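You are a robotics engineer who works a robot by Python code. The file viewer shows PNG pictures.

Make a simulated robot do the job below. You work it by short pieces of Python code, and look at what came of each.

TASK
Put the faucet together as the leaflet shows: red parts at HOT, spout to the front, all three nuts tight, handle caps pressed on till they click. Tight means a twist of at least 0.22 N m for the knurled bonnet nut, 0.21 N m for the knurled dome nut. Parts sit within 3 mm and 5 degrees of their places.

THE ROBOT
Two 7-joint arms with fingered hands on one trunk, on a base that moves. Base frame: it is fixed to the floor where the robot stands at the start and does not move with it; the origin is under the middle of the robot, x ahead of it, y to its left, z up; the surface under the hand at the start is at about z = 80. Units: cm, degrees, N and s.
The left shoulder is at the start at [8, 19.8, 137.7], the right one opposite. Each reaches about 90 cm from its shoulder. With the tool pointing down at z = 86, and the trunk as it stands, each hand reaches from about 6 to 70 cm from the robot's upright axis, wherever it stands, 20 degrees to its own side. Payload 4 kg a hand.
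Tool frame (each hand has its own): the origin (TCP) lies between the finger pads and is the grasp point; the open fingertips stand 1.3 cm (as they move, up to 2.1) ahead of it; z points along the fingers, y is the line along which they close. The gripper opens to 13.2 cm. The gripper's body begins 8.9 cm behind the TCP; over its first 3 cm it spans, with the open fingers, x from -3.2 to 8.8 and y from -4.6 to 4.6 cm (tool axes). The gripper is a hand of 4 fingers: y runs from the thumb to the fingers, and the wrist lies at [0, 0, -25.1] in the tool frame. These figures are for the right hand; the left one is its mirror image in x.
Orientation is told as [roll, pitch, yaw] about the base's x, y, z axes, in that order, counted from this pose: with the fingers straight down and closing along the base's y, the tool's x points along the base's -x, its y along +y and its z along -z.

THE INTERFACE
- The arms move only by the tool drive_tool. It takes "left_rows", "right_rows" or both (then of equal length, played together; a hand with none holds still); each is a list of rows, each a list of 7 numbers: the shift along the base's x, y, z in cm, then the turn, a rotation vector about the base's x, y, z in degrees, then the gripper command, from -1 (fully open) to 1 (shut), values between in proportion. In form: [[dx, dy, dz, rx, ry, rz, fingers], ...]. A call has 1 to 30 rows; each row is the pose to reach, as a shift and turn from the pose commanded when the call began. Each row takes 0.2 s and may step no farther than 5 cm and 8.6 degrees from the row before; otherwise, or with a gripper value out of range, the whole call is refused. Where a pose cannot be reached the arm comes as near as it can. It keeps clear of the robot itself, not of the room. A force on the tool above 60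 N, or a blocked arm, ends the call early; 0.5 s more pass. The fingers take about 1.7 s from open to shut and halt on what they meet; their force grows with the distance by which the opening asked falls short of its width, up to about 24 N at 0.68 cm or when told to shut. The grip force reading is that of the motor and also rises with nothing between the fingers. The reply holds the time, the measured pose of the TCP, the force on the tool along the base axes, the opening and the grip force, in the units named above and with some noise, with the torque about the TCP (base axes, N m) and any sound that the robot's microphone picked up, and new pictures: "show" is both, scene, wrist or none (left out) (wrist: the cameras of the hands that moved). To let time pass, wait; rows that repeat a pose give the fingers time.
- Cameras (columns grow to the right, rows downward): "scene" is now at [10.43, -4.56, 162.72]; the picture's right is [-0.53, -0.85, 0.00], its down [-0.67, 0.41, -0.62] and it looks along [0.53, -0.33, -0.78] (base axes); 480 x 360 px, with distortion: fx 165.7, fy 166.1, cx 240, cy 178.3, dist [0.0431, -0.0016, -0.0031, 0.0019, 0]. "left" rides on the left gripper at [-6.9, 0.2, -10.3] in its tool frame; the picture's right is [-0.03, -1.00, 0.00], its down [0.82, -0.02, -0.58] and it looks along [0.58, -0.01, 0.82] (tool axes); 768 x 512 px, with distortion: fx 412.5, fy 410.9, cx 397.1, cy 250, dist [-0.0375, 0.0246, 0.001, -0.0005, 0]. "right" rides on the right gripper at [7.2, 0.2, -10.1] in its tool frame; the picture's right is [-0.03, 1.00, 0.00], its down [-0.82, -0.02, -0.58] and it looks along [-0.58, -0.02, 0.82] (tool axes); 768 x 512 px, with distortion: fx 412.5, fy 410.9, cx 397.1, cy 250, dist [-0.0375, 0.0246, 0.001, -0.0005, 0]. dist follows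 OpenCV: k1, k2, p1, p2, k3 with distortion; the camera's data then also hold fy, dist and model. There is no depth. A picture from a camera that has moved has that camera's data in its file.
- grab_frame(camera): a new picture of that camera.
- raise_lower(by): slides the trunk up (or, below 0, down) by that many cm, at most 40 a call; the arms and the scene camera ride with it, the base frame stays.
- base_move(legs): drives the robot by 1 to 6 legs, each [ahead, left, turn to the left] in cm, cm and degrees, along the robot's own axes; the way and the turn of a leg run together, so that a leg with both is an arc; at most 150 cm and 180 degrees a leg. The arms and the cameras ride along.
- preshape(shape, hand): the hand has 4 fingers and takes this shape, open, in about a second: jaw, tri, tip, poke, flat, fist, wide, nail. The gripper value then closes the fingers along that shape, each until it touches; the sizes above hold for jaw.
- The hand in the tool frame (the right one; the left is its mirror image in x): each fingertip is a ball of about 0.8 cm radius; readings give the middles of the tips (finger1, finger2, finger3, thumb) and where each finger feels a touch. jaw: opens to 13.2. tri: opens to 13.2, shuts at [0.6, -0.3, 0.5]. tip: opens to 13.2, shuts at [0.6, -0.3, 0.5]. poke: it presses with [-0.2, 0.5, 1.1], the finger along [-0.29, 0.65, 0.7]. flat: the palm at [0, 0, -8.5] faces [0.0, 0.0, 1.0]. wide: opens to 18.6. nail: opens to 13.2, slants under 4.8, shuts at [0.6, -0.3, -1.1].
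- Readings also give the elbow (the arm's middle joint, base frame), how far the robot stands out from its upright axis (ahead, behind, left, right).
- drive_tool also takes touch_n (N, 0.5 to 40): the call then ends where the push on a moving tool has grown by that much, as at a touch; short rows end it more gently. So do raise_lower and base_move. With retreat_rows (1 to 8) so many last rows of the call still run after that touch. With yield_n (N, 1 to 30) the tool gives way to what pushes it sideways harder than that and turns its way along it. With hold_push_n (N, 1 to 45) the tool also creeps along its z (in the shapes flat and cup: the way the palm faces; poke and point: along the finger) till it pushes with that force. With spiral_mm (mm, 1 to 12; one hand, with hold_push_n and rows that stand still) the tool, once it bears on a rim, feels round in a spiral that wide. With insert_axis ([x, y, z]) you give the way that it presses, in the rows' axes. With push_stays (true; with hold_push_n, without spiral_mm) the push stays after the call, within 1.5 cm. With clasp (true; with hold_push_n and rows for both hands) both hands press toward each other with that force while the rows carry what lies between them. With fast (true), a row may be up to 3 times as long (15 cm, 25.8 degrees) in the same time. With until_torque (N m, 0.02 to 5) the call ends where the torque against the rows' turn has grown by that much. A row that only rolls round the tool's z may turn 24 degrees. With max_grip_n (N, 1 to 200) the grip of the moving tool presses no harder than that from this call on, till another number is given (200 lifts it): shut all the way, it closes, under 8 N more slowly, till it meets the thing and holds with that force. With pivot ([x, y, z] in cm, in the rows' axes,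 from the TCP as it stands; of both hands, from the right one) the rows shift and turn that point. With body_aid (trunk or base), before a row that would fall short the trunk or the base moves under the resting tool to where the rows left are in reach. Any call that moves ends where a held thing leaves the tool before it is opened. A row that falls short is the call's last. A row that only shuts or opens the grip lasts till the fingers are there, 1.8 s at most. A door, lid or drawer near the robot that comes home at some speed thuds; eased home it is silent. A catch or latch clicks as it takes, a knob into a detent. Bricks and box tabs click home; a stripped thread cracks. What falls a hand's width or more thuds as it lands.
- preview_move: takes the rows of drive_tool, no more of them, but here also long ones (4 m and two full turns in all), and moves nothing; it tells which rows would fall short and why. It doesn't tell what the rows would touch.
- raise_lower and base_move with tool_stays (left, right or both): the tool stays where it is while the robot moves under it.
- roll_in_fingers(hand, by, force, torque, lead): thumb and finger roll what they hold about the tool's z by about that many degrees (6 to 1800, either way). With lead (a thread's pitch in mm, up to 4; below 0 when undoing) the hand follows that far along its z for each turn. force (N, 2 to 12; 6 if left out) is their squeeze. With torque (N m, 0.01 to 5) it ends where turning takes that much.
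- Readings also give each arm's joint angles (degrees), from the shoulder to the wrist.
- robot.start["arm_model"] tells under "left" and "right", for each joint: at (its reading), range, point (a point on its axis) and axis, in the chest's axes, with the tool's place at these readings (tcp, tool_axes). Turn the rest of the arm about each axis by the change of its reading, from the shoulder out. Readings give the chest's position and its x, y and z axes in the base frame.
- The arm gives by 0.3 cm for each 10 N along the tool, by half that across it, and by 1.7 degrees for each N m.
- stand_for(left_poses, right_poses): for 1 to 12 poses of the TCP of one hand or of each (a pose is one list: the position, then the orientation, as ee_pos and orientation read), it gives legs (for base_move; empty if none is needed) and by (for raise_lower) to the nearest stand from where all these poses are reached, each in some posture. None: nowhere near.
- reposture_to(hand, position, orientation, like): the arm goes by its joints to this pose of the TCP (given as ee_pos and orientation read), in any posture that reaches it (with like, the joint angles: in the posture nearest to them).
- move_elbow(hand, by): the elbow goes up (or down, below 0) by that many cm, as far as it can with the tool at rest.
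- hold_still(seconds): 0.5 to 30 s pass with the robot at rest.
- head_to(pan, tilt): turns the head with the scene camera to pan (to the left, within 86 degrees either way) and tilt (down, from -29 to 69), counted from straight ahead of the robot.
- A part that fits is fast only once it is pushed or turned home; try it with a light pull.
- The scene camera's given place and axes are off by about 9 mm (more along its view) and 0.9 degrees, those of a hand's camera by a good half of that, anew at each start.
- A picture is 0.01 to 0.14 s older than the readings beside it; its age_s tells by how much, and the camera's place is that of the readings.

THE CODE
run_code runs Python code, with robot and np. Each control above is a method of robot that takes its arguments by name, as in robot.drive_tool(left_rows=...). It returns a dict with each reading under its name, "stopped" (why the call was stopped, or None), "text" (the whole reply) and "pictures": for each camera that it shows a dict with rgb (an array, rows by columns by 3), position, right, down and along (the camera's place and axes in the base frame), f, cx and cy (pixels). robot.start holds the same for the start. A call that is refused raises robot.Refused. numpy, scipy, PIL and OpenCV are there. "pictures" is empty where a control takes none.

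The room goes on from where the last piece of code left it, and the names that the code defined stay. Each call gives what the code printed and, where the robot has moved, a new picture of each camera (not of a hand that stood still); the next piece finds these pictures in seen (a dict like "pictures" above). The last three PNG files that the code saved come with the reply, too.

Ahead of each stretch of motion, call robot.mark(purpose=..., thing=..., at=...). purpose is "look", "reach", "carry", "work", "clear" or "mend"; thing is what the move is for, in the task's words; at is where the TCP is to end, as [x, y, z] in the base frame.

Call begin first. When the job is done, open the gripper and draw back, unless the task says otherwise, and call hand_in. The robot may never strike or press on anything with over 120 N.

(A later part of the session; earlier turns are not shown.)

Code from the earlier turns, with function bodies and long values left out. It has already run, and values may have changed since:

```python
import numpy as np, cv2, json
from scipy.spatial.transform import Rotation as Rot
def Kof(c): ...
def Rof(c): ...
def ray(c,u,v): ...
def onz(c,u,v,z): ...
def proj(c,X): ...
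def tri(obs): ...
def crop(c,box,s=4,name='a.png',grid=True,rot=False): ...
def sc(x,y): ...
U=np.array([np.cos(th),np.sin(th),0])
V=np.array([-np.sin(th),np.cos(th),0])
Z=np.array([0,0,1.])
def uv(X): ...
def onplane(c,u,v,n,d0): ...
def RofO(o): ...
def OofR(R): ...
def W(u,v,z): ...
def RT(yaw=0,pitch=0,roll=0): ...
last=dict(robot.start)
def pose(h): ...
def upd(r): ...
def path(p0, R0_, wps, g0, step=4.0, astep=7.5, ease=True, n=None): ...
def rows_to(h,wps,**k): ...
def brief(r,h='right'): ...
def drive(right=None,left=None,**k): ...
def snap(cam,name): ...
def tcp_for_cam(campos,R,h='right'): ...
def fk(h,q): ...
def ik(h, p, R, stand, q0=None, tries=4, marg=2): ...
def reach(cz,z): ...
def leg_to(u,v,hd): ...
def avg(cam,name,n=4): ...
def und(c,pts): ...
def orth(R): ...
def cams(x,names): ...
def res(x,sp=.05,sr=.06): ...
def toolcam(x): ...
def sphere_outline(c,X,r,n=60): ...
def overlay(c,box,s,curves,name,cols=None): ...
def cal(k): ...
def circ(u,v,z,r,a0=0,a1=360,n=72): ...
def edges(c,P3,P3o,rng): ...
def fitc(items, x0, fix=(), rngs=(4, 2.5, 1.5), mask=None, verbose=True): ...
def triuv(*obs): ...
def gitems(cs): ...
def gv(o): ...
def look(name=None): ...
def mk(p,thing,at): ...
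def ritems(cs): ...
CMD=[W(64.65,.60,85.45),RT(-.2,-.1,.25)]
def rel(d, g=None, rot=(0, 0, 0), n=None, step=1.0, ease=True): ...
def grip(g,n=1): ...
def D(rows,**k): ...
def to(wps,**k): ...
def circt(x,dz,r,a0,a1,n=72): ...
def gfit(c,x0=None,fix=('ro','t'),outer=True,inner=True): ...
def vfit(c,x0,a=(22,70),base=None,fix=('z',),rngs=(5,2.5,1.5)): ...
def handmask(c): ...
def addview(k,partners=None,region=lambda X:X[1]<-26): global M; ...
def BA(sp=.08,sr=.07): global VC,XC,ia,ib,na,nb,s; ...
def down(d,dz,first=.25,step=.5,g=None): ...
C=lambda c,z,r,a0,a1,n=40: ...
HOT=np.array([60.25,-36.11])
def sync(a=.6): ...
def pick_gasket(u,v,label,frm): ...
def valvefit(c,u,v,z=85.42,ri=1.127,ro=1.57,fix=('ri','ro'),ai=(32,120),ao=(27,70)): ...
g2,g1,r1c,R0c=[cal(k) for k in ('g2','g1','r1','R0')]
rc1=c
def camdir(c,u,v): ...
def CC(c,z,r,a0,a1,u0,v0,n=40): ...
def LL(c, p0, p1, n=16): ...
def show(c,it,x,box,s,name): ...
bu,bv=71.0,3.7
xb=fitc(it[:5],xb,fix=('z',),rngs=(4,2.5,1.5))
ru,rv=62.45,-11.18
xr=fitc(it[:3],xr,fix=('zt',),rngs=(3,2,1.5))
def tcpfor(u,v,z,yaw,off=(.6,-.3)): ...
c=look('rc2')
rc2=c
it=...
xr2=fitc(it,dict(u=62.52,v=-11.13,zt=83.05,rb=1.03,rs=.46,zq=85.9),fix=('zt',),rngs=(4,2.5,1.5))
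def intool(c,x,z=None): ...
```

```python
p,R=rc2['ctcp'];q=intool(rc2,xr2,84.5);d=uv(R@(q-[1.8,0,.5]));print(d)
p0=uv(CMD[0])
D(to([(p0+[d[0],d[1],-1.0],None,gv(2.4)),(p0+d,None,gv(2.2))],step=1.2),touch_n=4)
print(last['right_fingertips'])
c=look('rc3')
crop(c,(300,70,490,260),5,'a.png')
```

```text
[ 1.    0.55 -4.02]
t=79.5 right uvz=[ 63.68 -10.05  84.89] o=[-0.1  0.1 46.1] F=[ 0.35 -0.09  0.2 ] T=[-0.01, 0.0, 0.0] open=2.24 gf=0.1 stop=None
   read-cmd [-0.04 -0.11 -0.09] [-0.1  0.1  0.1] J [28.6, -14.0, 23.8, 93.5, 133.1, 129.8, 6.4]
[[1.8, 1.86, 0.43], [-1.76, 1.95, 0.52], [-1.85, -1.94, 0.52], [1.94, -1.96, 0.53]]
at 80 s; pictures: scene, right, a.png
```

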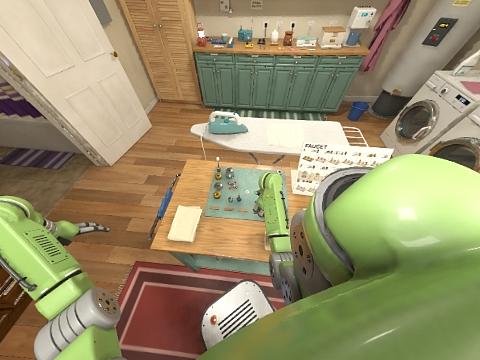

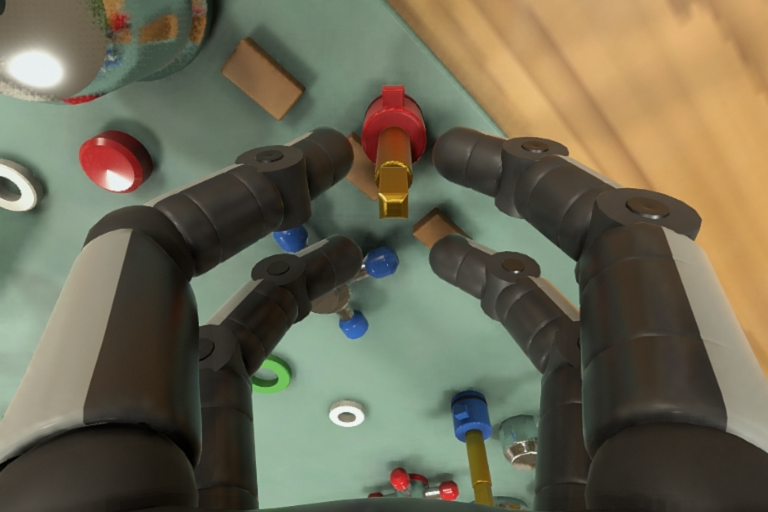

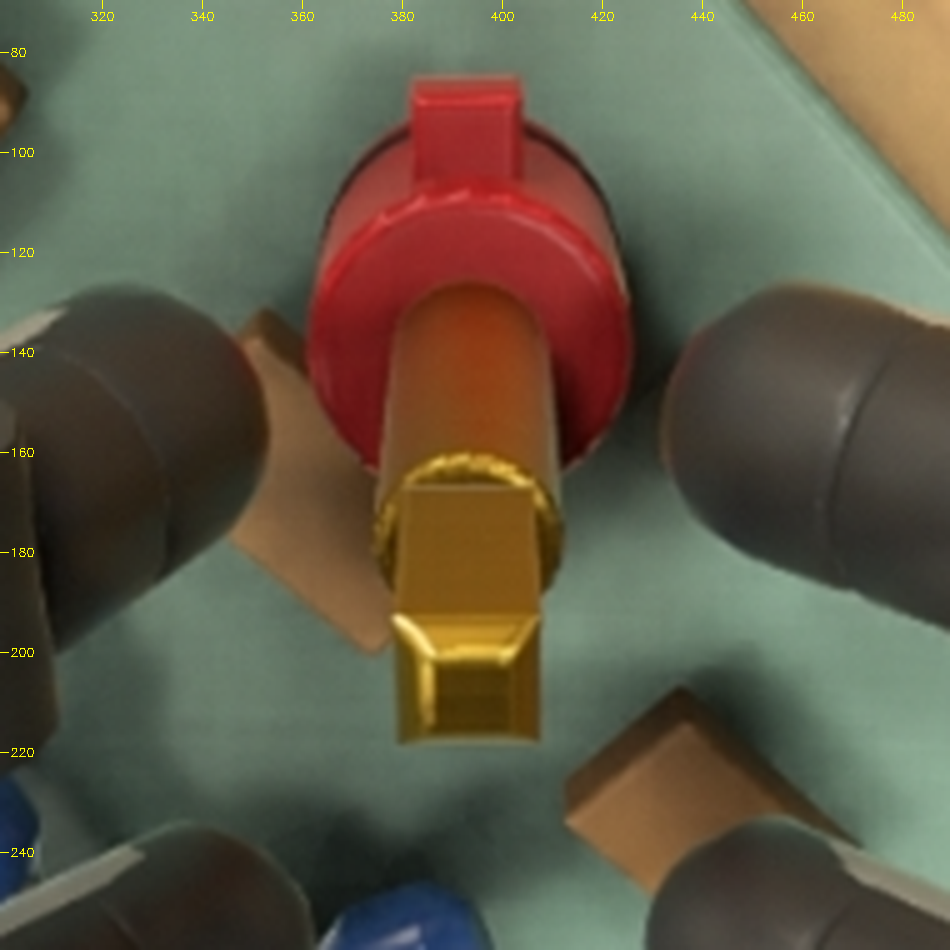

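```python
rc3=c
def cartitems(c,u0,v0):
    it=[CC(c,z,r,a0,a1,u0,v0) for z,r,a0,a1 in (('z','rb',95,150),('z','rb',-150,-95),('z+.03','rs',125,235),('z+hq','rs',115,245))]
    it+=[LL(c,('-rl','-.26','z-hl'),('-rl','.26','z-hl')),LL(c,('-rl+.05','wl','z-hl2'),('-rb-.1','wl','z-hl2')),LL(c,('-rl+.05','-wl','z-hl2'),('-rb-.1','-wl','z-hl2')),
         LL(c,('-q','q','z+hq+.1'),('-q','q','z+hs-.1')),LL(c,('-q','-q','z+hq+.1'),('-q','-q','z+hs-.1')),LL(c,('q','-q+.08','z+hs'),('q','q-.08','z+hs'))]
    return it
it=[CC(c,z,r,a0,a1,ru,rv) for z,r,a0,a1 in (('zt','rb',95,150),('zt','rb',-150,-95),('zt','rs',125,235),('zq','rs',115,245))]
x3=fitc(it,dict(u=62.5,v=-11.2,zt=83.05,rb=1.03,rs=.46,zq=85.9),fix=('zt',),rngs=(4,2.5,1.5))
print(intool(c,x3,84.5));show(c,it,x3,(340,70,450,230),6,'a.png')
if abs(intool(c,x3,84.5)[0]-1.8)<.13:
    D(grip(1),max_grip_n=6)
    print(last['right_fingertips'])
    c=look('rc4');crop(c,(340,70,450,230),6,'b.png')
```

```text
{'u': 62.552, 'v': -11.24, 'zt': 83.05, 'rb': 1.059, 'rs': 0.486, 'zq': 85.944} n 149 med 0.19
[ 1.7  -0.    0.57]
t=80.8 right uvz=[ 63.7  -10.04  84.92] o=[-0.2  0.1 46.1] F=[ 0.16 -0.15  0.8 ] T=[0.02, 0.06, 0.01] open=0.26 gf=5.8 stop=None
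   read-cmd [-0.03 -0.09 -0.06] [-0.2  0.1  0.1] J [28.6, -14.0, 23.8, 93.6, 133.1, 129.8, 6.4]
    right_touch: [[1.64, 0.53, 0.47], -, -, [1.71, -0.5, 0.55]]
[[1.73, 1.12, 0.61], [-1.81, 0.68, 0.49], [-1.83, -0.5, 0.41], [1.84, -1.15, 0.5]]
at 81 s; pictures: scene, right, a.png, b.png
```

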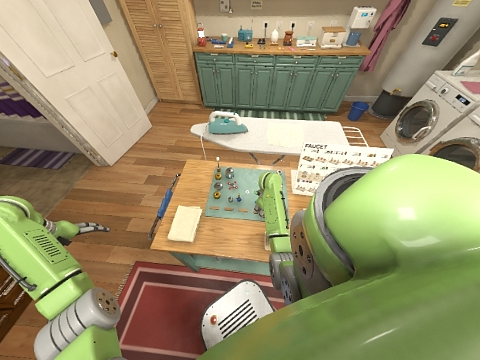

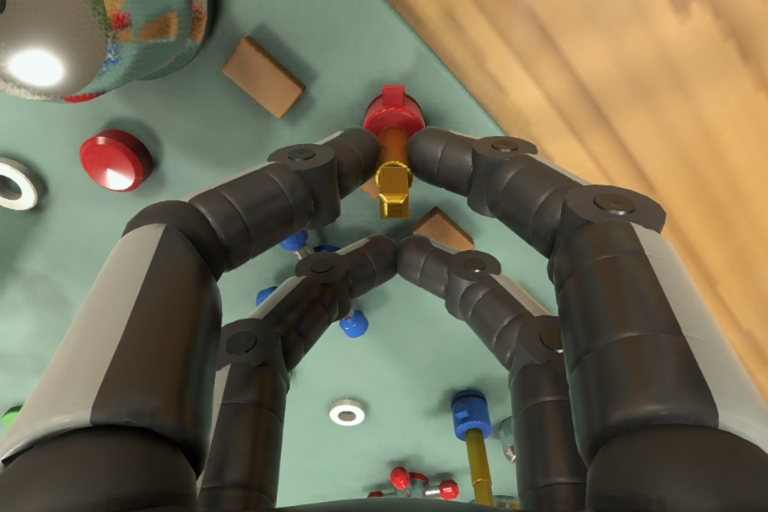

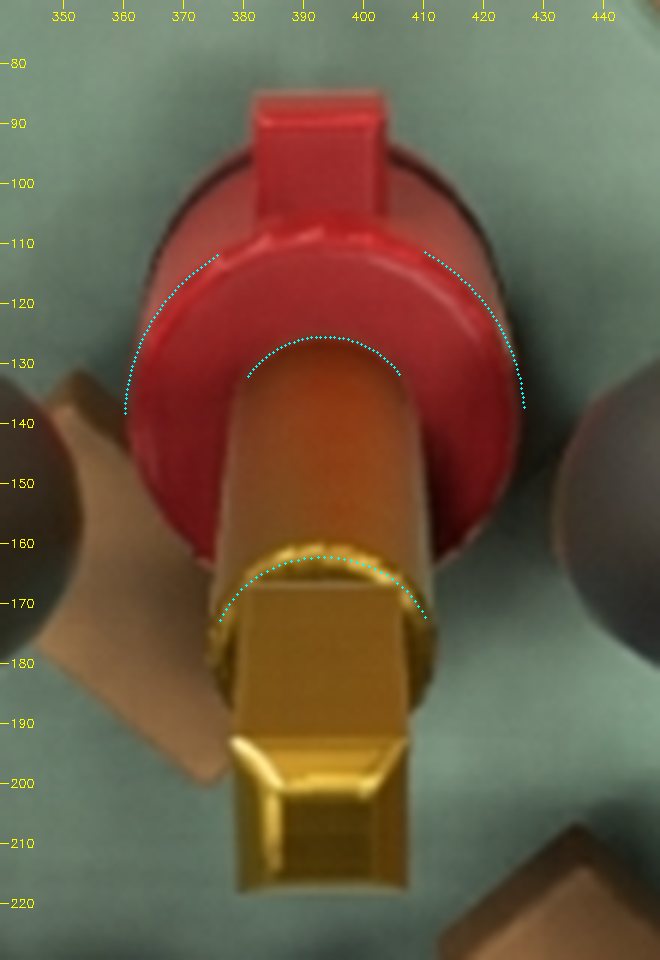

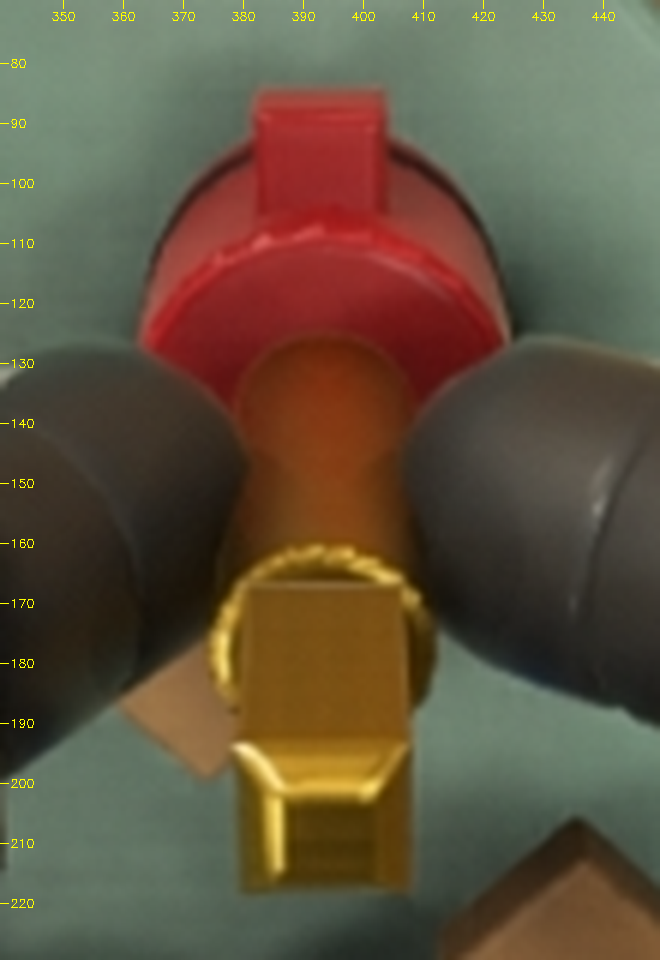

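```python
ref=c
def shift_in_hand(a,b,boxes):
    out=[]
    for x0,y0,x1,y1 in boxes:
        f=lambda c:cv2.resize(cv2.cvtColor(c['rgb'],cv2.COLOR_RGB2GRAY),None,fx=4,fy=4,interpolation=cv2.INTER_CUBIC).astype(np.float32)
        A,B=f(a),f(b);g=lambda I:np.hypot(cv2.Sobel(I,5,1,0,ksize=5),cv2.Sobel(I,5,0,1,ksize=5))**.5
        A,B=g(A),g(B);m=32
        r=cv2.matchTemplate(B[y0*4-m:y1*4+m,x0*4-m:x1*4+m],A[y0*4:y1*4,x0*4:x1*4],cv2.TM_CCOEFF_NORMED);_,mx,_,l=cv2.minMaxLoc(r)
        out.append(((l[0]-m)/4,(l[1]-m)/4,round(mx,2)))
    return out
mk('carry','red cartridge to HOT',W(*tcpfor(*HOT,87.7,-.5,(1.7,0))))
p=uv(CMD[0]);t=np.array(tcpfor(*HOT,90.3,-.5,(1.7,0)))
D(to([(p+[0,0,2],None),(p+[-.8,-1.5,6.3],RT(40)),(t+[0,3,1.3],RT(1)),(t,RT(-.5))],step=2.6),max_grip_n=10)
c=look('rc5');print(shift_in_hand(ref,c,[(378,82,408,112),(376,188,411,221)]))
crop(c,(340,50,450,230),6,'a.png')
```

```text
t=83.0 right uvz=[ 62.48 -21.13  91.47] o=[ 0.1 -0.2 22.7] F=[0.41 0.04 0.7 ] T=[0.02, 0.0, -0.04] open=0.05 gf=10.2 stop=stopped in row 9 (right hand): the held thing left the tool; the commanded pose is now the measured one
   read-cmd [0. 0. 0.] [0. 0. 0.] J [48.9, -20.5, 36.6, 97.1, 119.6, 148.8, -4.3]
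    stopped in row 9 (right hand): the held thing left the tool; the commanded pose is now the measured one
[(3.75, 4.75, 0.15), (-7.5, 6.75, 0.17)]
at 83 s; pictures: scene, right, a.png
```

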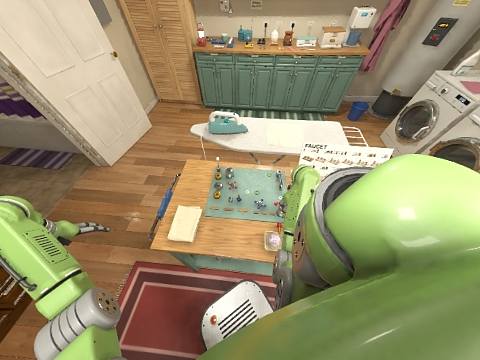

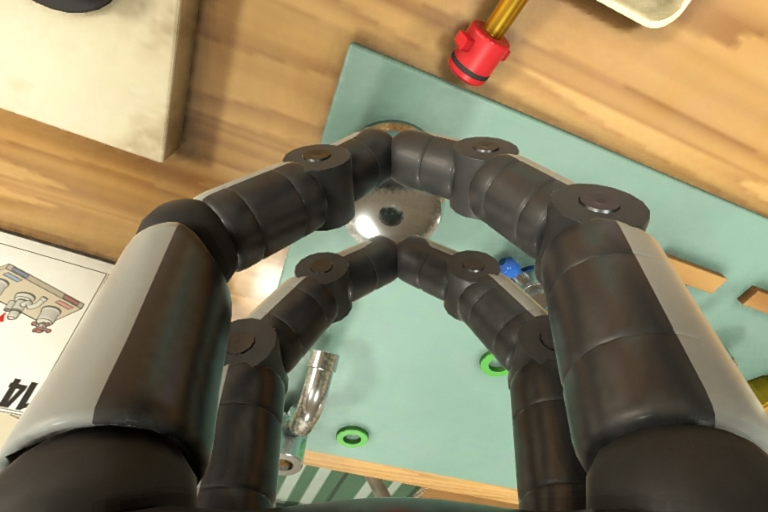

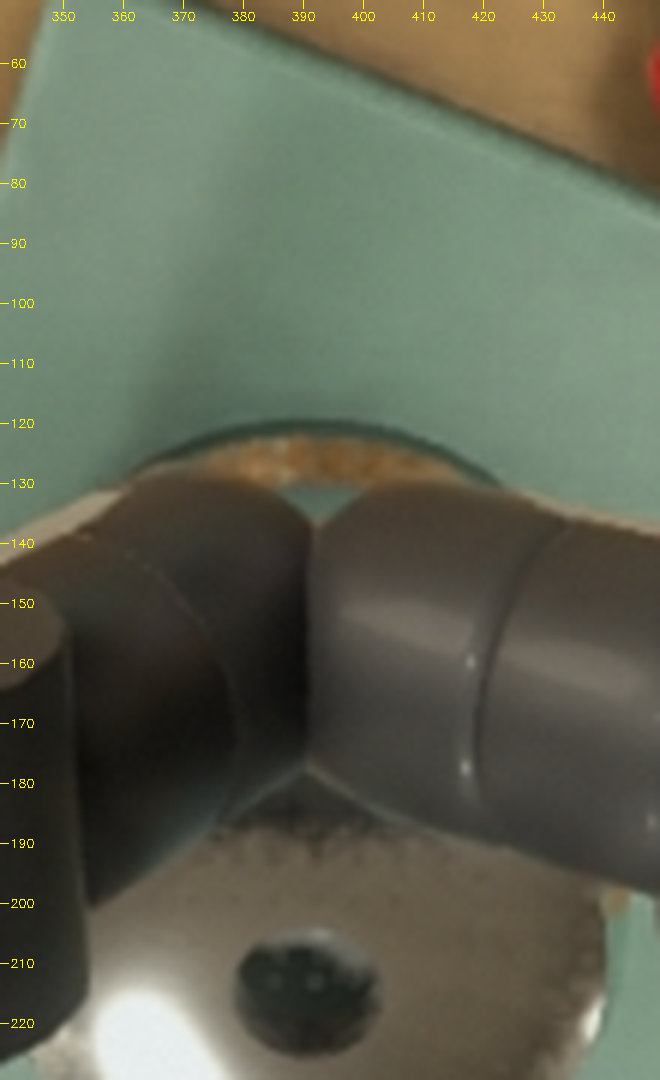

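```python
print(last['text'])
rc5=c
crop(c,(420,0,560,110),8,'a.png')
sn=snap('scene','s2');crop(sn,(240,185,300,255),14,'b.png')
triuv(('rc1',167,53),('r1',283,101),('R0',366,365),('rc2',102,23));triuv(('rc5',391,215),('r1',283,101),('R0',366,365))
for p in [(470,76),(490,35),(513,2)]: print(uv(onz(c,*p,81.2)))
for p in [(590,0),(645,27),(690,0)]: print('dish',uv(onz(c,*p,81.5)))
R0c=cal('R0')
for p in [(360,110),(556,178),(503,265),(326,210)]: print('dish R0',uv(onz(R0c,*p,81.5)))
```

```text
t: 83.0
left_ee_pos: [50.97, 39.05, 101.85]
left_orientation: [0.3, 0.1, 55.0]
left_wrist_force: [-0.1, 0.4, 0.7]
left_torque: [-0.02, -0.03, 0.03]
left_opening: 13.2
left_finger_force: 0.1
left_shape: jaw
left_fingertips: [[-1.84, 7.43, 0.47], [1.75, 7.39, 0.51], [1.81, -7.44, 0.51], [-1.77, -7.35, 0.53]]
left_joint angles: [15.8, 8.4, 49.0, 59.9, 108.1, 161.3, -140.9]
left_elbow: [27.33, 22.92, 115.77]
right_ee_pos: [51.63, -41.05, 91.47]
right_orientation: [0.1, -0.2, 2.9]
right_wrist_force: [0.4, -0.1, 0.7]
right_torque: [0.02, 0.0, -0.04]
right_opening: 0.05
right_finger_force: 10.2
right_shape: tip
right_fingertips: [[1.74, 0.49, 0.25], [-1.74, 0.53, 0.33], [-1.72, -0.52, 0.42], [1.92, -0.63, 0.45]]
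right_joint angles: [48.9, -20.5, 36.6, 97.1, 119.6, 148.8, -4.3]
right_elbow: [25.86, -26.02, 107.43]
right joints allow a turn about the tool's z of: [190.0, -180.0]
trunk travel left (down, up): [-79.3, 4.7]
robot x, y, heading: [10.47, -8.83, 18.4]
stands out: [61.8, 27.5, 41.0, 49.0]
chest position: [10.5, -8.82, 138.86]
chest axes: [[0.9501, 0.312, -0.0019], [-0.312, 0.9501, 0.0], [0.0018, 0.0006, 1.0]]
head pan, tilt: [-31.7, 51.5]
stopped in row 9 (right hand): the held thing left the tool; the commanded pose is now the measured one
[ 65.46 -20.12  85.84] [array([-0.8, -1.9]), array([-0.4,  1.1]), array([ 0.3, -0.1]), array([0.9, 0.2])]
[ 65.41 -20.14  85.9 ] [array([ 0.3, -1. ]), array([-0.7,  0.5]), array([0.2, 0.1])]
[ 59.37 -18.45  81.2 ]
[ 57.42 -18.44  81.2 ]
[ 55.87 -18.14  81.2 ]
dish [ 54.53 -15.14  81.5 ]
dish [ 54.45 -12.18  81.5 ]
dish [ 52.88 -11.08  81.5 ]
dish R0 [ 45.67 -26.75  81.5 ]
dish R0 [ 45.7  -11.54  81.5 ]
dish R0 [ 54.33 -11.49  81.5 ]
dish R0 [ 53.96 -27.08  81.5 ]
at 83 s; pictures: a.png, b.png
```

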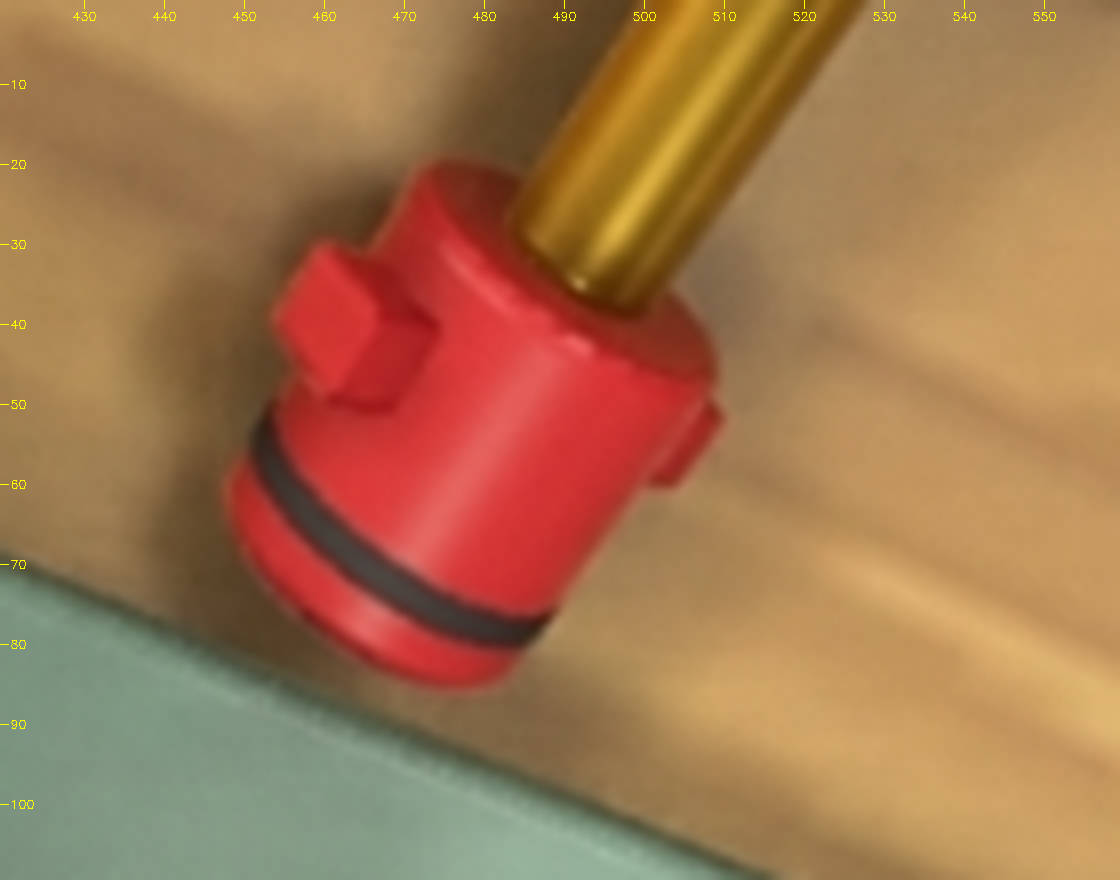

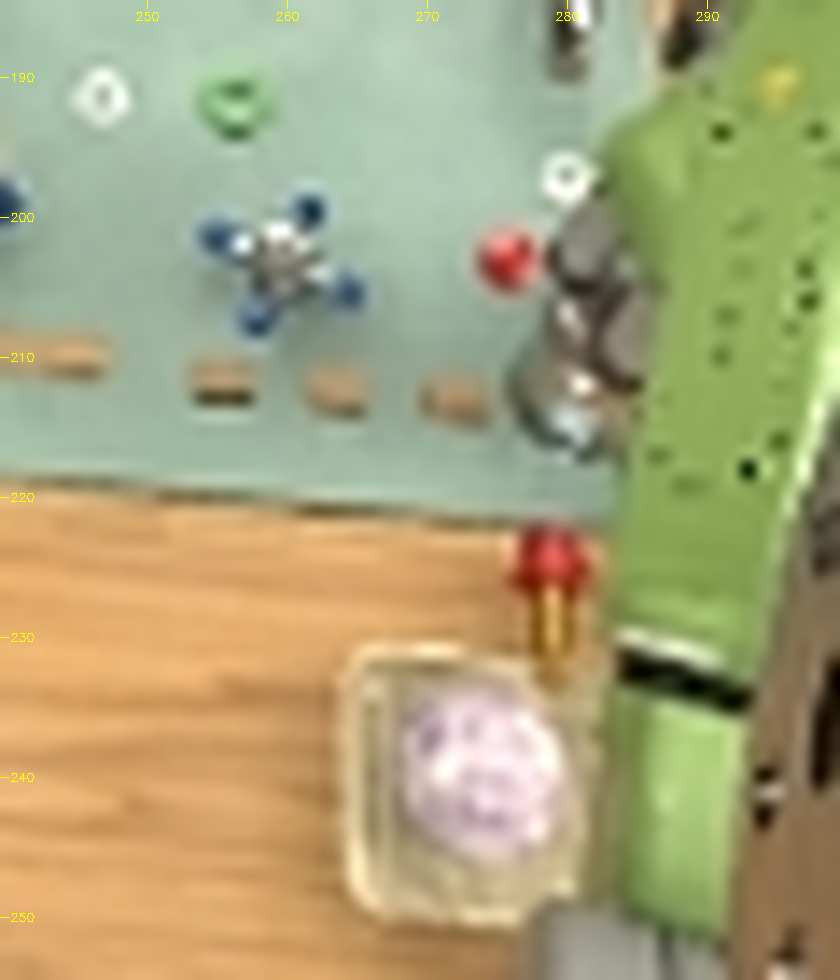

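```python
def tcp_at(P3,R,off=(1.8,0,.5)): return uv(W(*P3)-R@np.array(off))
Rp=RT(-6,-14)
t=tcp_at((56.0,-18.2,87.6),Rp)
rows=to([((t[0]+1.5,t[1]-.5,91),RT(5,-8),gv(2.6)),(t,Rp,gv(2.6))],step=1.6)
print(robot.preview_move(right_rows=rows)['text'])
mk('mend','fallen red cartridge',W(*t))
D(rows,max_grip_n=4)
c=look('m1');crop(c,(300,10,490,220),5,'a.png')
```

```text
every row is in reach
right fingertips at the last pose, as now bent (base frame): [[46.7, -35.6, 87.8], [49.9, -37.0, 88.6], [49.5, -38.0, 88.6], [46.2, -36.5, 87.7]]
t=84.7 right uvz=[ 57.71 -18.24  88.69] o=[  0.2 -13.9  -5.9] F=[0.03 0.22 0.1 ] T=[-0.01, -0.01, 0.01] open=2.48 gf=0.0 stop=None
   read-cmd [0.09 0.13 0.17] [0.2 0.1 0.1] J [44.8, -30.3, 14.2, 123.7, 142.6, 114.5, 51.3]
at 85 s; pictures: scene, right, a.png
```

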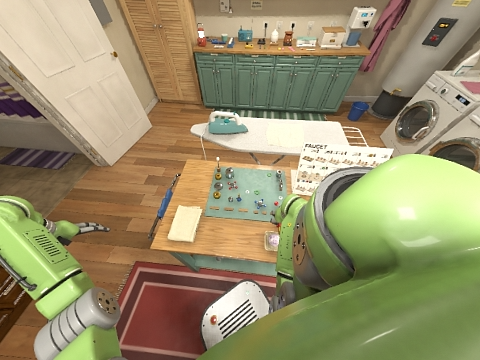

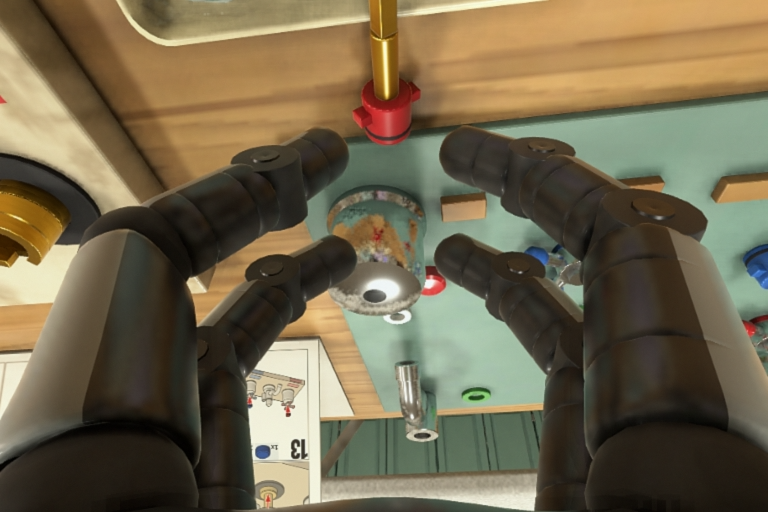

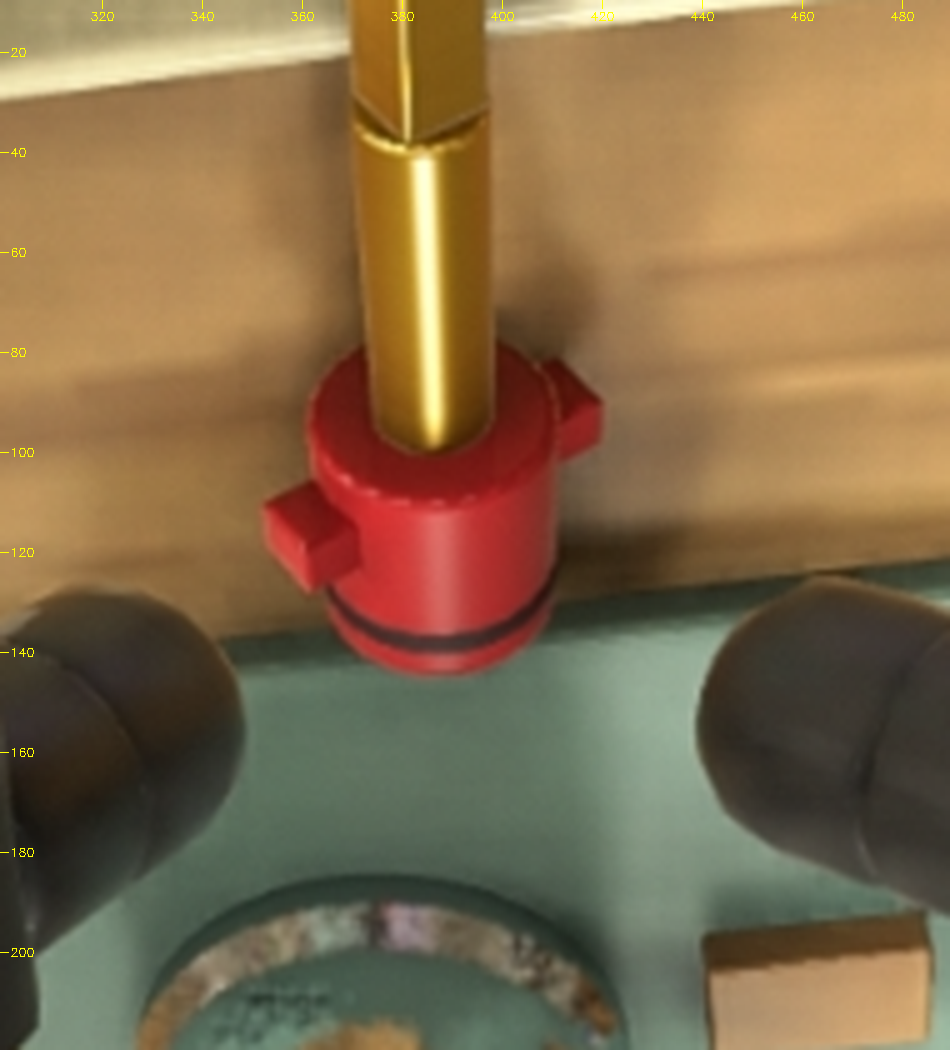

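```python
m1=c
def axis(x):
    az,el=np.radians(x['az']),np.radians(x['el']);return W(np.cos(el)*np.cos(az),np.cos(el)*np.sin(az),np.sin(el))
def ev(q,x): return eval(q,{},x) if isinstance(q,str) else q
def GC(c,s,r,a0,a1,n=30):
    # circle round the axis at s; angle 0 faces the camera
    def fn(x):
        a=axis(x);o=W(x['u'],x['v'],x['z'])+a*ev(s,x);e=c['position']-o;e-=a*(e@a);e/=np.linalg.norm(e);f=np.cross(a,e);t=np.radians(np.linspace(a0,a1,n))
        return o+ev(r,x)*(np.outer(np.cos(t),e)+np.outer(np.sin(t),f))
    return (c,fn)
def GS(c,s0,s1,r,side,n=24,r1=None):
    def fn(x):
        a=axis(x);o=W(x['u'],x['v'],x['z']);e=c['position']-o;e-=a*(e@a);L=np.linalg.norm(e);e/=L;f=np.cross(a,e)
        rr=np.linspace(ev(r,x),ev(r if r1 is None else r1,x),n)[:,None];k=rr/L
        return o+np.outer(np.linspace(ev(s0,x),ev(s1,x),n),a)+rr*(k*e+side*np.sqrt(1-k*k)*f)
    return (c,fn)
B1=triuv(('m1',386.5,94.5),('rc5',494,31));B0=triuv(('m1',387.5,128),('rc5',468,68))
a0=B1-B0;print(a0,np.linalg.norm(a0))
it=[GS(m1,.3,2.6,.46,s_) for s_ in (1,-1)]+[GS(rc5,.5,1.4,.46,s_) for s_ in (1,-1)]+[GC(m1,0,1.03,-60,60),GC(m1,0,1.03,100,135),GC(m1,0,1.03,-135,-100),GC(m1,0,.46,-70,70),GC(rc5,0,.46,-70,70),GC(m1,'-h',1.0,-45,45),GC(rc5,'-h',1.0,-50,50),GC(m1,2.85,.46,-60,60)]
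x0=dict(u=B1[0],v=B1[1],z=B1[2],az=174,el=np.degrees(np.arcsin(a0[2]/np.linalg.norm(a0))),h=2.1)
xl=fitc(it,x0,rngs=(6,4,2.5,1.5))
show(m1,it,xl,(330,10,440,160),6,'a.png');show(rc5,it,xl,(430,0,540,100),8,'b.png')
a=uv(axis(xl));Bt=np.array([xl['u'],xl['v'],xl['z']])
for s_ in (-2.15,0,1.5,2,2.85,4.3): print(s_,Bt+a*s_)
triuv(('m1',168,45),('R0',331,218))
for z in (81.5,82,82.5): print(z,uv(onz(m1,360,21.5,z)),uv(onz(rc5,600,4,z)),uv(onz(R0c,420,243.5,z)))
```

```text
[ 57.18 -18.57  82.19] [array([-0.6, -0.4]), array([0.3, 0.6])]
[ 59.04 -18.78  81.65] [array([-0.7, -0.4]), array([0.4, 0.7])]
[-1.86  0.21  0.54] 1.9471885729230323
{'u': 57.319, 'v': -18.558, 'z': 81.854, 'az': 174.563, 'el': 15.699, 'h': 1.99} n 313 med 0.22
-2.15 [ 59.38 -18.75  81.27]
0 [ 57.32 -18.56  81.85]
1.5 [ 55.88 -18.42  82.26]
2 [ 55.4  -18.38  82.4 ]
2.85 [ 54.59 -18.3   82.63]
4.3 [ 53.2  -18.17  83.02]
[ 54.59 -26.54  81.44] [array([ 0. , -0.2]), array([-0.1,  0.1])]
81.5 [ 54.63 -19.18  81.5 ] [ 54.49 -14.64  81.5 ] [ 54.55 -19.03  81.5 ]
82 [ 54.46 -19.12  82.  ] [ 54.54 -14.86  82.  ] [ 54.24 -19.17  82.  ]
82.5 [ 54.28 -19.07  82.5 ] [ 54.59 -15.07  82.5 ] [ 53.93 -19.32  82.5 ]
at 85 s; pictures: a.png, b.png
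```

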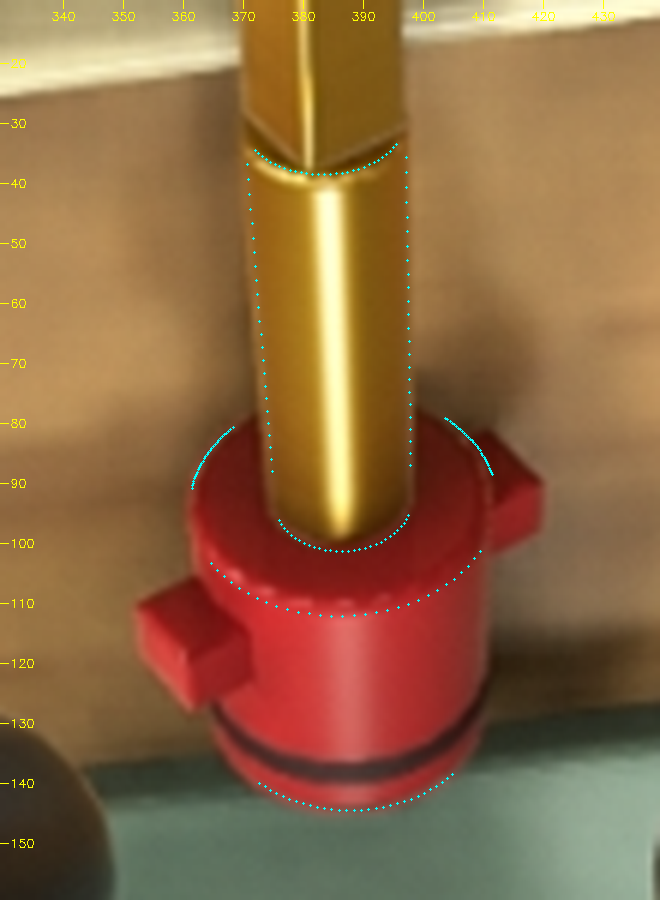

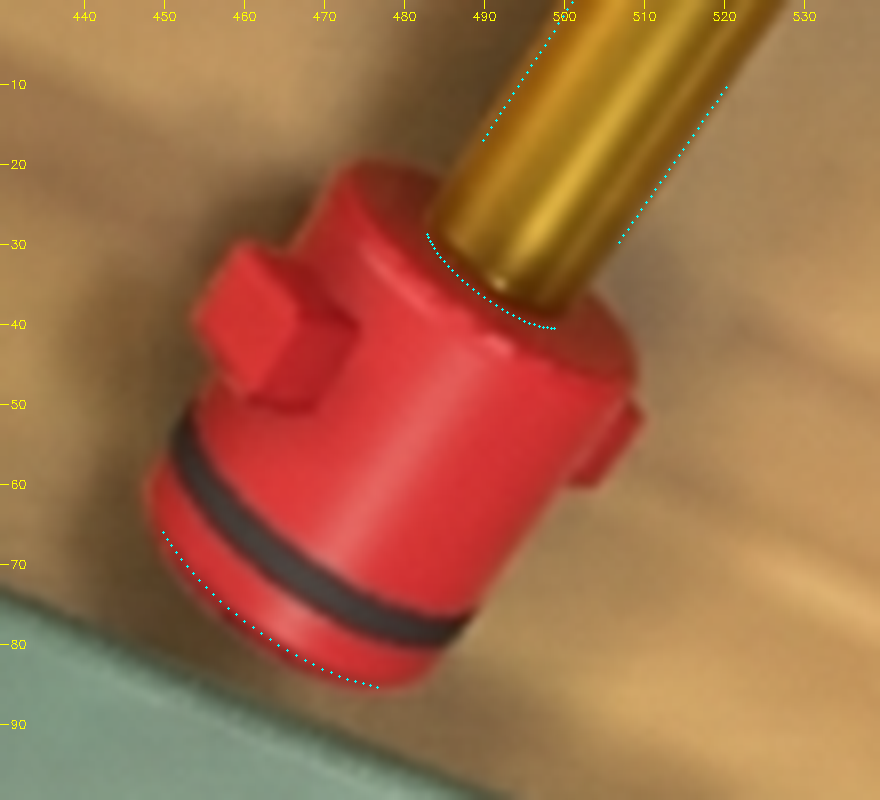

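```python
sync(.6)
Rp=RT(-5.5,-19);Pn=Bt+a*1.65
t=tcp_at(Pn,Rp);print(Pn,t)
rows=to([(t+[0,0,2.5],Rp,gv(2.2)),(t,Rp,gv(2.2))],step=1.2)
pv=robot.preview_move(right_rows=rows)['text'];print(pv)
if 'short' not in pv:
    D(rows,touch_n=3)
    c=look('m2');m2=c
    it2=[GS(m2,.3,2.6,'rs',s_) for s_ in (1,-1)]+[GC(m2,0,'rb',100,140),GC(m2,0,'rb',-140,-100),GC(m2,2.8,'rs',-60,60)]
    overlay(c,(300,60,490,260),5,[proj(c,f(dict(xl,rs=.47,rb=1.03))) for _,f in it2],'a.png')
```

```text
[ 55.74 -18.41  82.3 ] [ 57.27 -18.56  83.36]
right hand would fall short: row 3, 4, 5, 6 (row 3: the arm would meet the robot's body; short by 1.4 cm and 2.0 degrees; the last pose is in reach with the trunk moved by -15.0 cm; with body_aid the robot looks for a place from which the rows are in reach)
right fingertips at the last pose, as now bent (base frame): [[47.0, -34.3, 82.2], [50.1, -35.8, 83.4], [48.3, -39.6, 83.4], [45.2, -38.0, 82.2]]
at 85 s; pictures: scene
```

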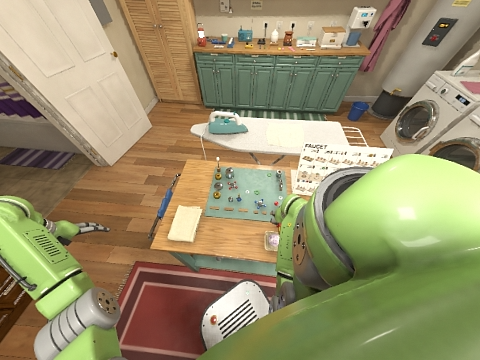

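```python
for pit in (-17,-15,-13,-10):
    R_=RT(-5.5,pit);t=tcp_at(Pn,R_)
    print(pit,robot.preview_move(right_rows=to([(t+[0,0,2.5],R_,gv(2.2)),(t,R_,gv(2.2))],step=1.2))['text'].split('\n')[0])
print(uv(np.array(last['right_elbow'])),last['chest position'])
ST=lambda cz=None:(13,-5,38.2,cz or last['chest position'][2])
for yaw in (60,90,120,150):
    Rs_=Rot.from_rotvec(np.radians(yaw)*Z).as_matrix()@RT(0,52)
    for cz in (138,128):
        t=tcp_at((55,-3,84),Rs_);e,q=ik('right',W(*t),Rs_,ST(cz),q0=last['right_joint angles'],tries=1);print(yaw,cz,round(e,2),q.round(0))
```

```text
-17 right hand would fall short: row 3, 4, 5, 6 (row 3: the arm would meet the robot's body; short by 0.7 cm and 1.0 degrees; the last pose is in reach with the trunk moved by -10.0 cm; with body_aid the robot looks for a place from which the rows are in reach)
-15 every row is in reach
-13 every row is in reach
-10 every row is in reach
[ 21.44 -14.13 106.87] [10.39, -8.72, 138.96]
60 138 2.08 [ -4.  48. -24.  40.  92. 162.  -0.]
60 128 3.62 [ -4. -10.  83.   4.  90. 162.  -4.]
90 138 0.0 [-17.  -2.  44.  31.  82. 157. -16.]
90 128 0.25 [-17. -15.  87.   4.  77. 162. -21.]
120 138 0.0 [-29.  -7.  13.  78.  72. 154. -36.]
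120 128 0.0 [-29. -35.  72.  52.  63. 162. -46.]
150 138 0.0 [-39. -27.  21.  90.  88. 123. -27.]
150 128 0.0 [-39. -31.  26. 107.  71. 143. -54.]
at 85 s; pictures: scene
```

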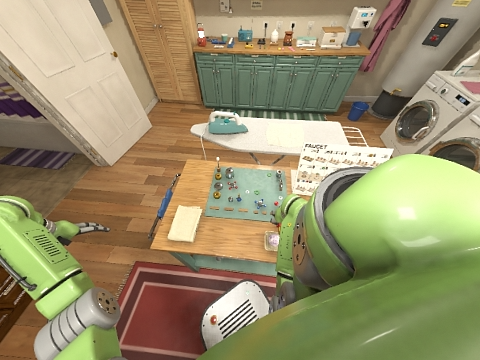

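```python
Rp=RT(-5.5,-15);t=tcp_at(Pn,Rp)
D(to([(t+[0,0,2.5],Rp,gv(2.2)),(t,Rp,gv(2.2))],step=1.2),touch_n=3)
c=look('m2');m2=c
it2=[GS(m2,.3,2.6,'rs',s_) for s_ in (1,-1)]+[GC(m2,0,'rb',100,140),GC(m2,0,'rb',-140,-100),GC(m2,2.8,'rs',-60,60)]
overlay(c,(300,60,490,260),5,[proj(c,f(dict(xl,rs=.47,rb=1.03))) for _,f in it2],'a.png')
```

```text
t=87.3 right uvz=[ 57.17 -18.56  83.2 ] o=[ -0.1 -15.1  -5.5] F=[-0.05 -0.44 -0.8 ] T=[0.04, 0.01, -0.04] open=2.26 gf=0.1 stop=None
   read-cmd [-0.17 -0.   -0.05] [-0.1 -0.1  0. ] J [45.7, -29.5, 8.0, 118.5, 150.4, 98.4, 57.7]
at 87 s; pictures: scene, right, a.png
```

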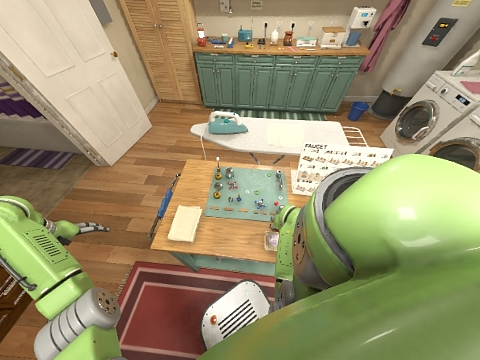

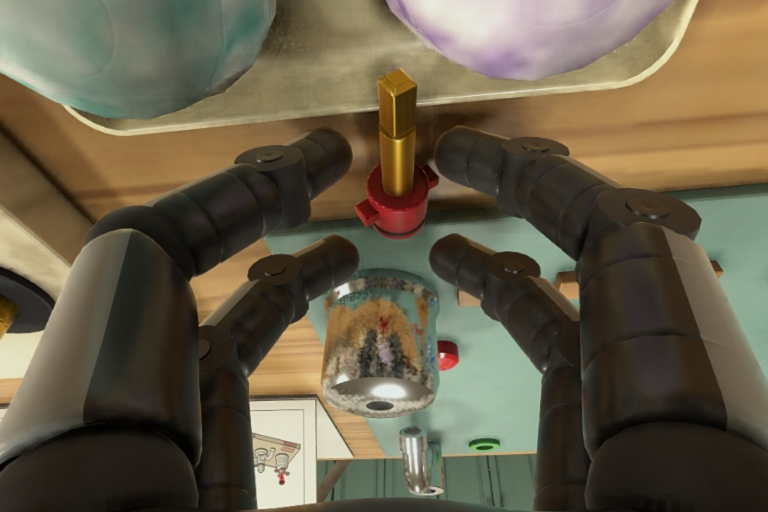

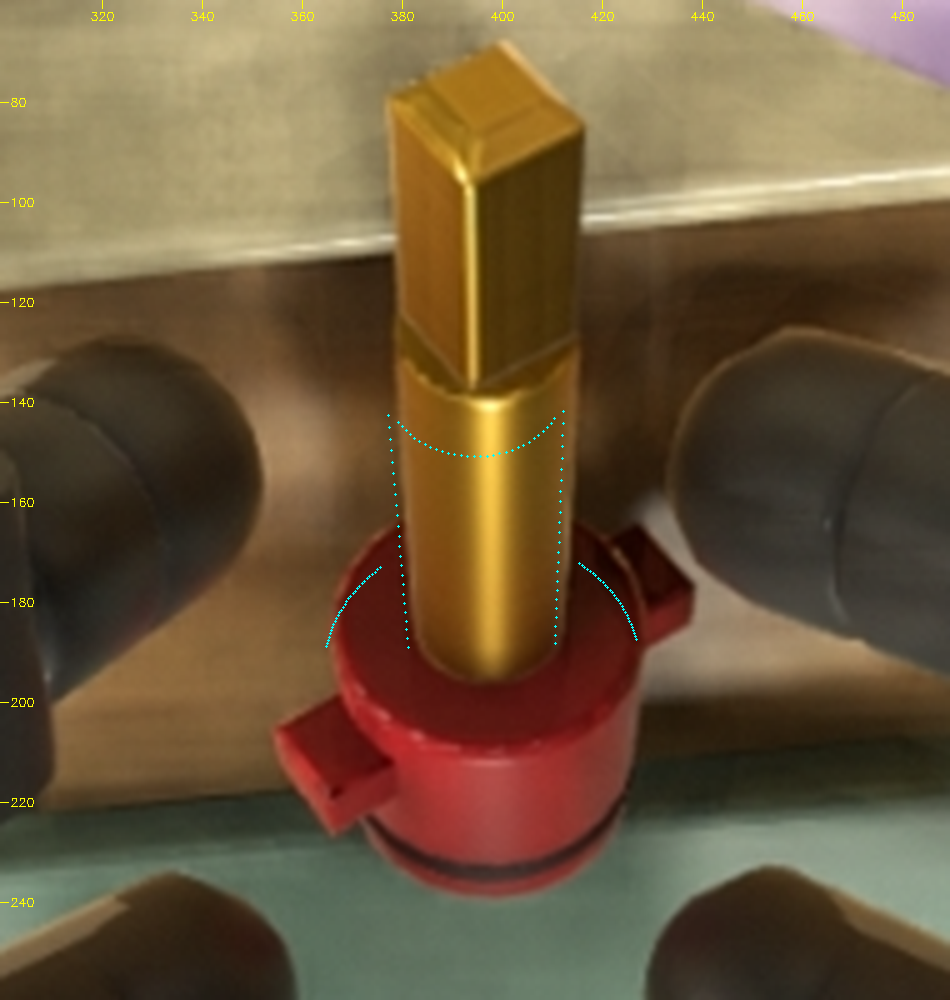

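```python
def it_m2(c): return [GS(c,.4,2.5,'rs',s_) for s_ in (1,-1)]+[GC(c,-.05,'rb',90,135),GC(c,-.05,'rb',-135,-90),GC(c,0,'rs',-65,65),GC(c,'hq','rs',-60,60),GC(c,'-h','rb0',-45,45)]
i2=it_m2(m2)
i1=it_m2(m1)+[GS(rc5,.5,1.4,'rs',s_) for s_ in (1,-1)]+[GC(rc5,0,'rs',-70,70),GC(rc5,'-h','rb0',-50,50)]
x0=dict(xl,u=xl['u']-.12,z=xl['z']-.28,v=xl['v']+.05,rs=.48,rb=1.045,hq=2.85,rb0=1.02,h=2.05)
xa=fitc(i2,x0,fix=('rb','h','rb0'),rngs=(5,3,2,1.5))
xb_=fitc(i1+i2,xa,fix=('rb0',),rngs=(4,3,2,1.5))
xc_=fitc(i2,xb_,fix=('rb','rs','h','rb0','hq'),rngs=(3,2,1.5))
p,R=m2['ctcp']
for x in (xa,xb_,xc_):
    A_=R.T@axis(x);o=R.T@(W(x['u'],x['v'],x['z'])-p);k=(np.array([1.8,0,.5])-o)@A_;print('s',round(k,2),'axis point - pinch',o+k*A_-[1.8,0,.5],A_)
show(m2,i2,xc_,(340,60,450,250),5,'a.png')
```

```text
{'u': 57.569, 'v': -18.537, 'z': 81.125, 'az': 174.228, 'el': 12.171, 'h': 2.05, 'rs': 0.532, 'rb': 1.045, 'hq': 2.789, 'rb0': 1.02} n 196 med 0.17
{'u': 57.469, 'v': -18.523, 'z': 81.248, 'az': 174.374, 'el': 10.545, 'h': 1.924, 'rs': 0.532, 'rb': 1.041, 'hq': 2.673, 'rb0': 1.02} n 408 med 0.26
{'u': 57.489, 'v': -18.529, 'z': 81.222, 'az': 174.219, 'el': 10.389, 'h': 1.924, 'rs': 0.532, 'rb': 1.041, 'hq': 2.673, 'rb0': 1.02} n 195 med 0.25
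s 2.21 axis point - pinch [0.3  0.1  0.59] [ 0.89  0.   -0.46]
s 2.07 axis point - pinch [0.27 0.1  0.56] [ 0.9   0.   -0.43]
s 2.09 axis point - pinch [0.28 0.1  0.59] [ 0.9   0.   -0.43]
at 87 s; pictures: a.png
```

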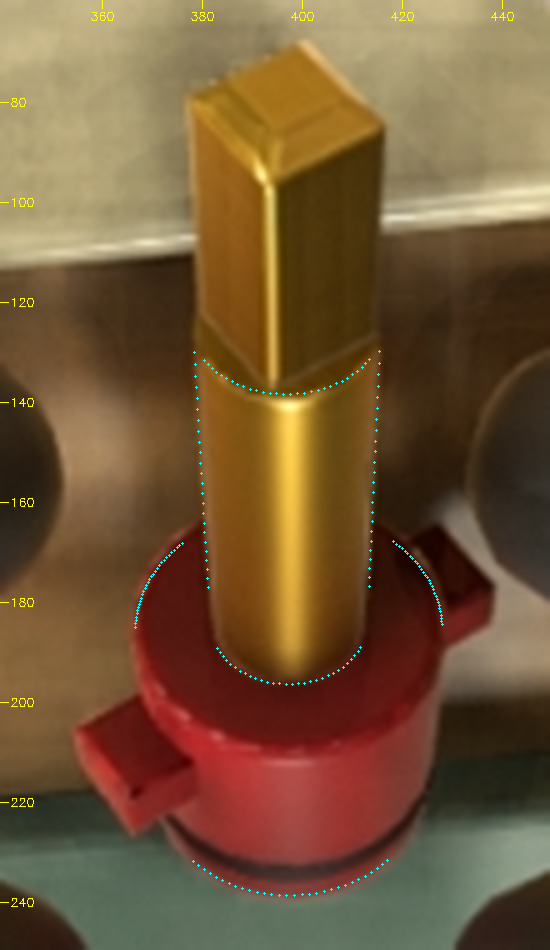

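```python
x=dict(xc_);x['z']+=.04
P3=W(x['u'],x['v'],x['z'])+1.6*axis(x)
d=uv(P3-(p+R@[1.8,0,.5]));print(d)
rows=rel(d,n=2)
pv=robot.preview_move(right_rows=rows)['text'];print(pv)
if 'short' not in pv:
    D(rows,touch_n=2.5)
    c=look('m3');m3=c;i3=it_m2(m3)
    x3=fitc(i3,xc_,fix=('rb','rs','h','rb0','hq'),rngs=(5,3,2,1.5));p,R=c['ctcp']
    A_=R.T@axis(x3);o=R.T@(W(x3['u'],x3['v'],x3['z'])-p);k=(np.array([1.8,0,.5])-o)@A_;print('s',round(k,2),'axis point - pinch',o+k*A_-[1.8,0,.5],A_)
    show(m3,i3,x3,(300,60,490,260),5,'a.png')
```

```text
[ 0.37  0.06 -0.69]
every row is in reach
right fingertips at the last pose, as now bent (base frame): [[47.3, -34.6, 81.5], [50.5, -36.0, 82.5], [48.8, -39.6, 82.5], [45.6, -38.0, 81.5]]
t=88.2 right uvz=[ 57.62 -18.46  82.57] o=[ -0.1 -15.1  -5.5] F=[ 0.38  0.14 -0.5 ] T=[0.0, -0.03, -0.01] open=2.26 gf=0.0 stop=None
   read-cmd [-0.09  0.04  0.01] [-0.1 -0.1  0. ] J [45.2, -28.5, 7.5, 117.0, 150.8, 97.0, 58.8]
{'u': 57.474, 'v': -18.526, 'z': 81.171, 'az': 174.118, 'el': 10.211, 'h': 1.924, 'rs': 0.532, 'rb': 1.041, 'hq': 2.673, 'rb0': 1.02} n 183 med 0.2
s 1.58 axis point - pinch [ 0.   -0.03  0.  ] [ 0.9   0.   -0.43]
at 88 s; pictures: scene, right, a.png
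```

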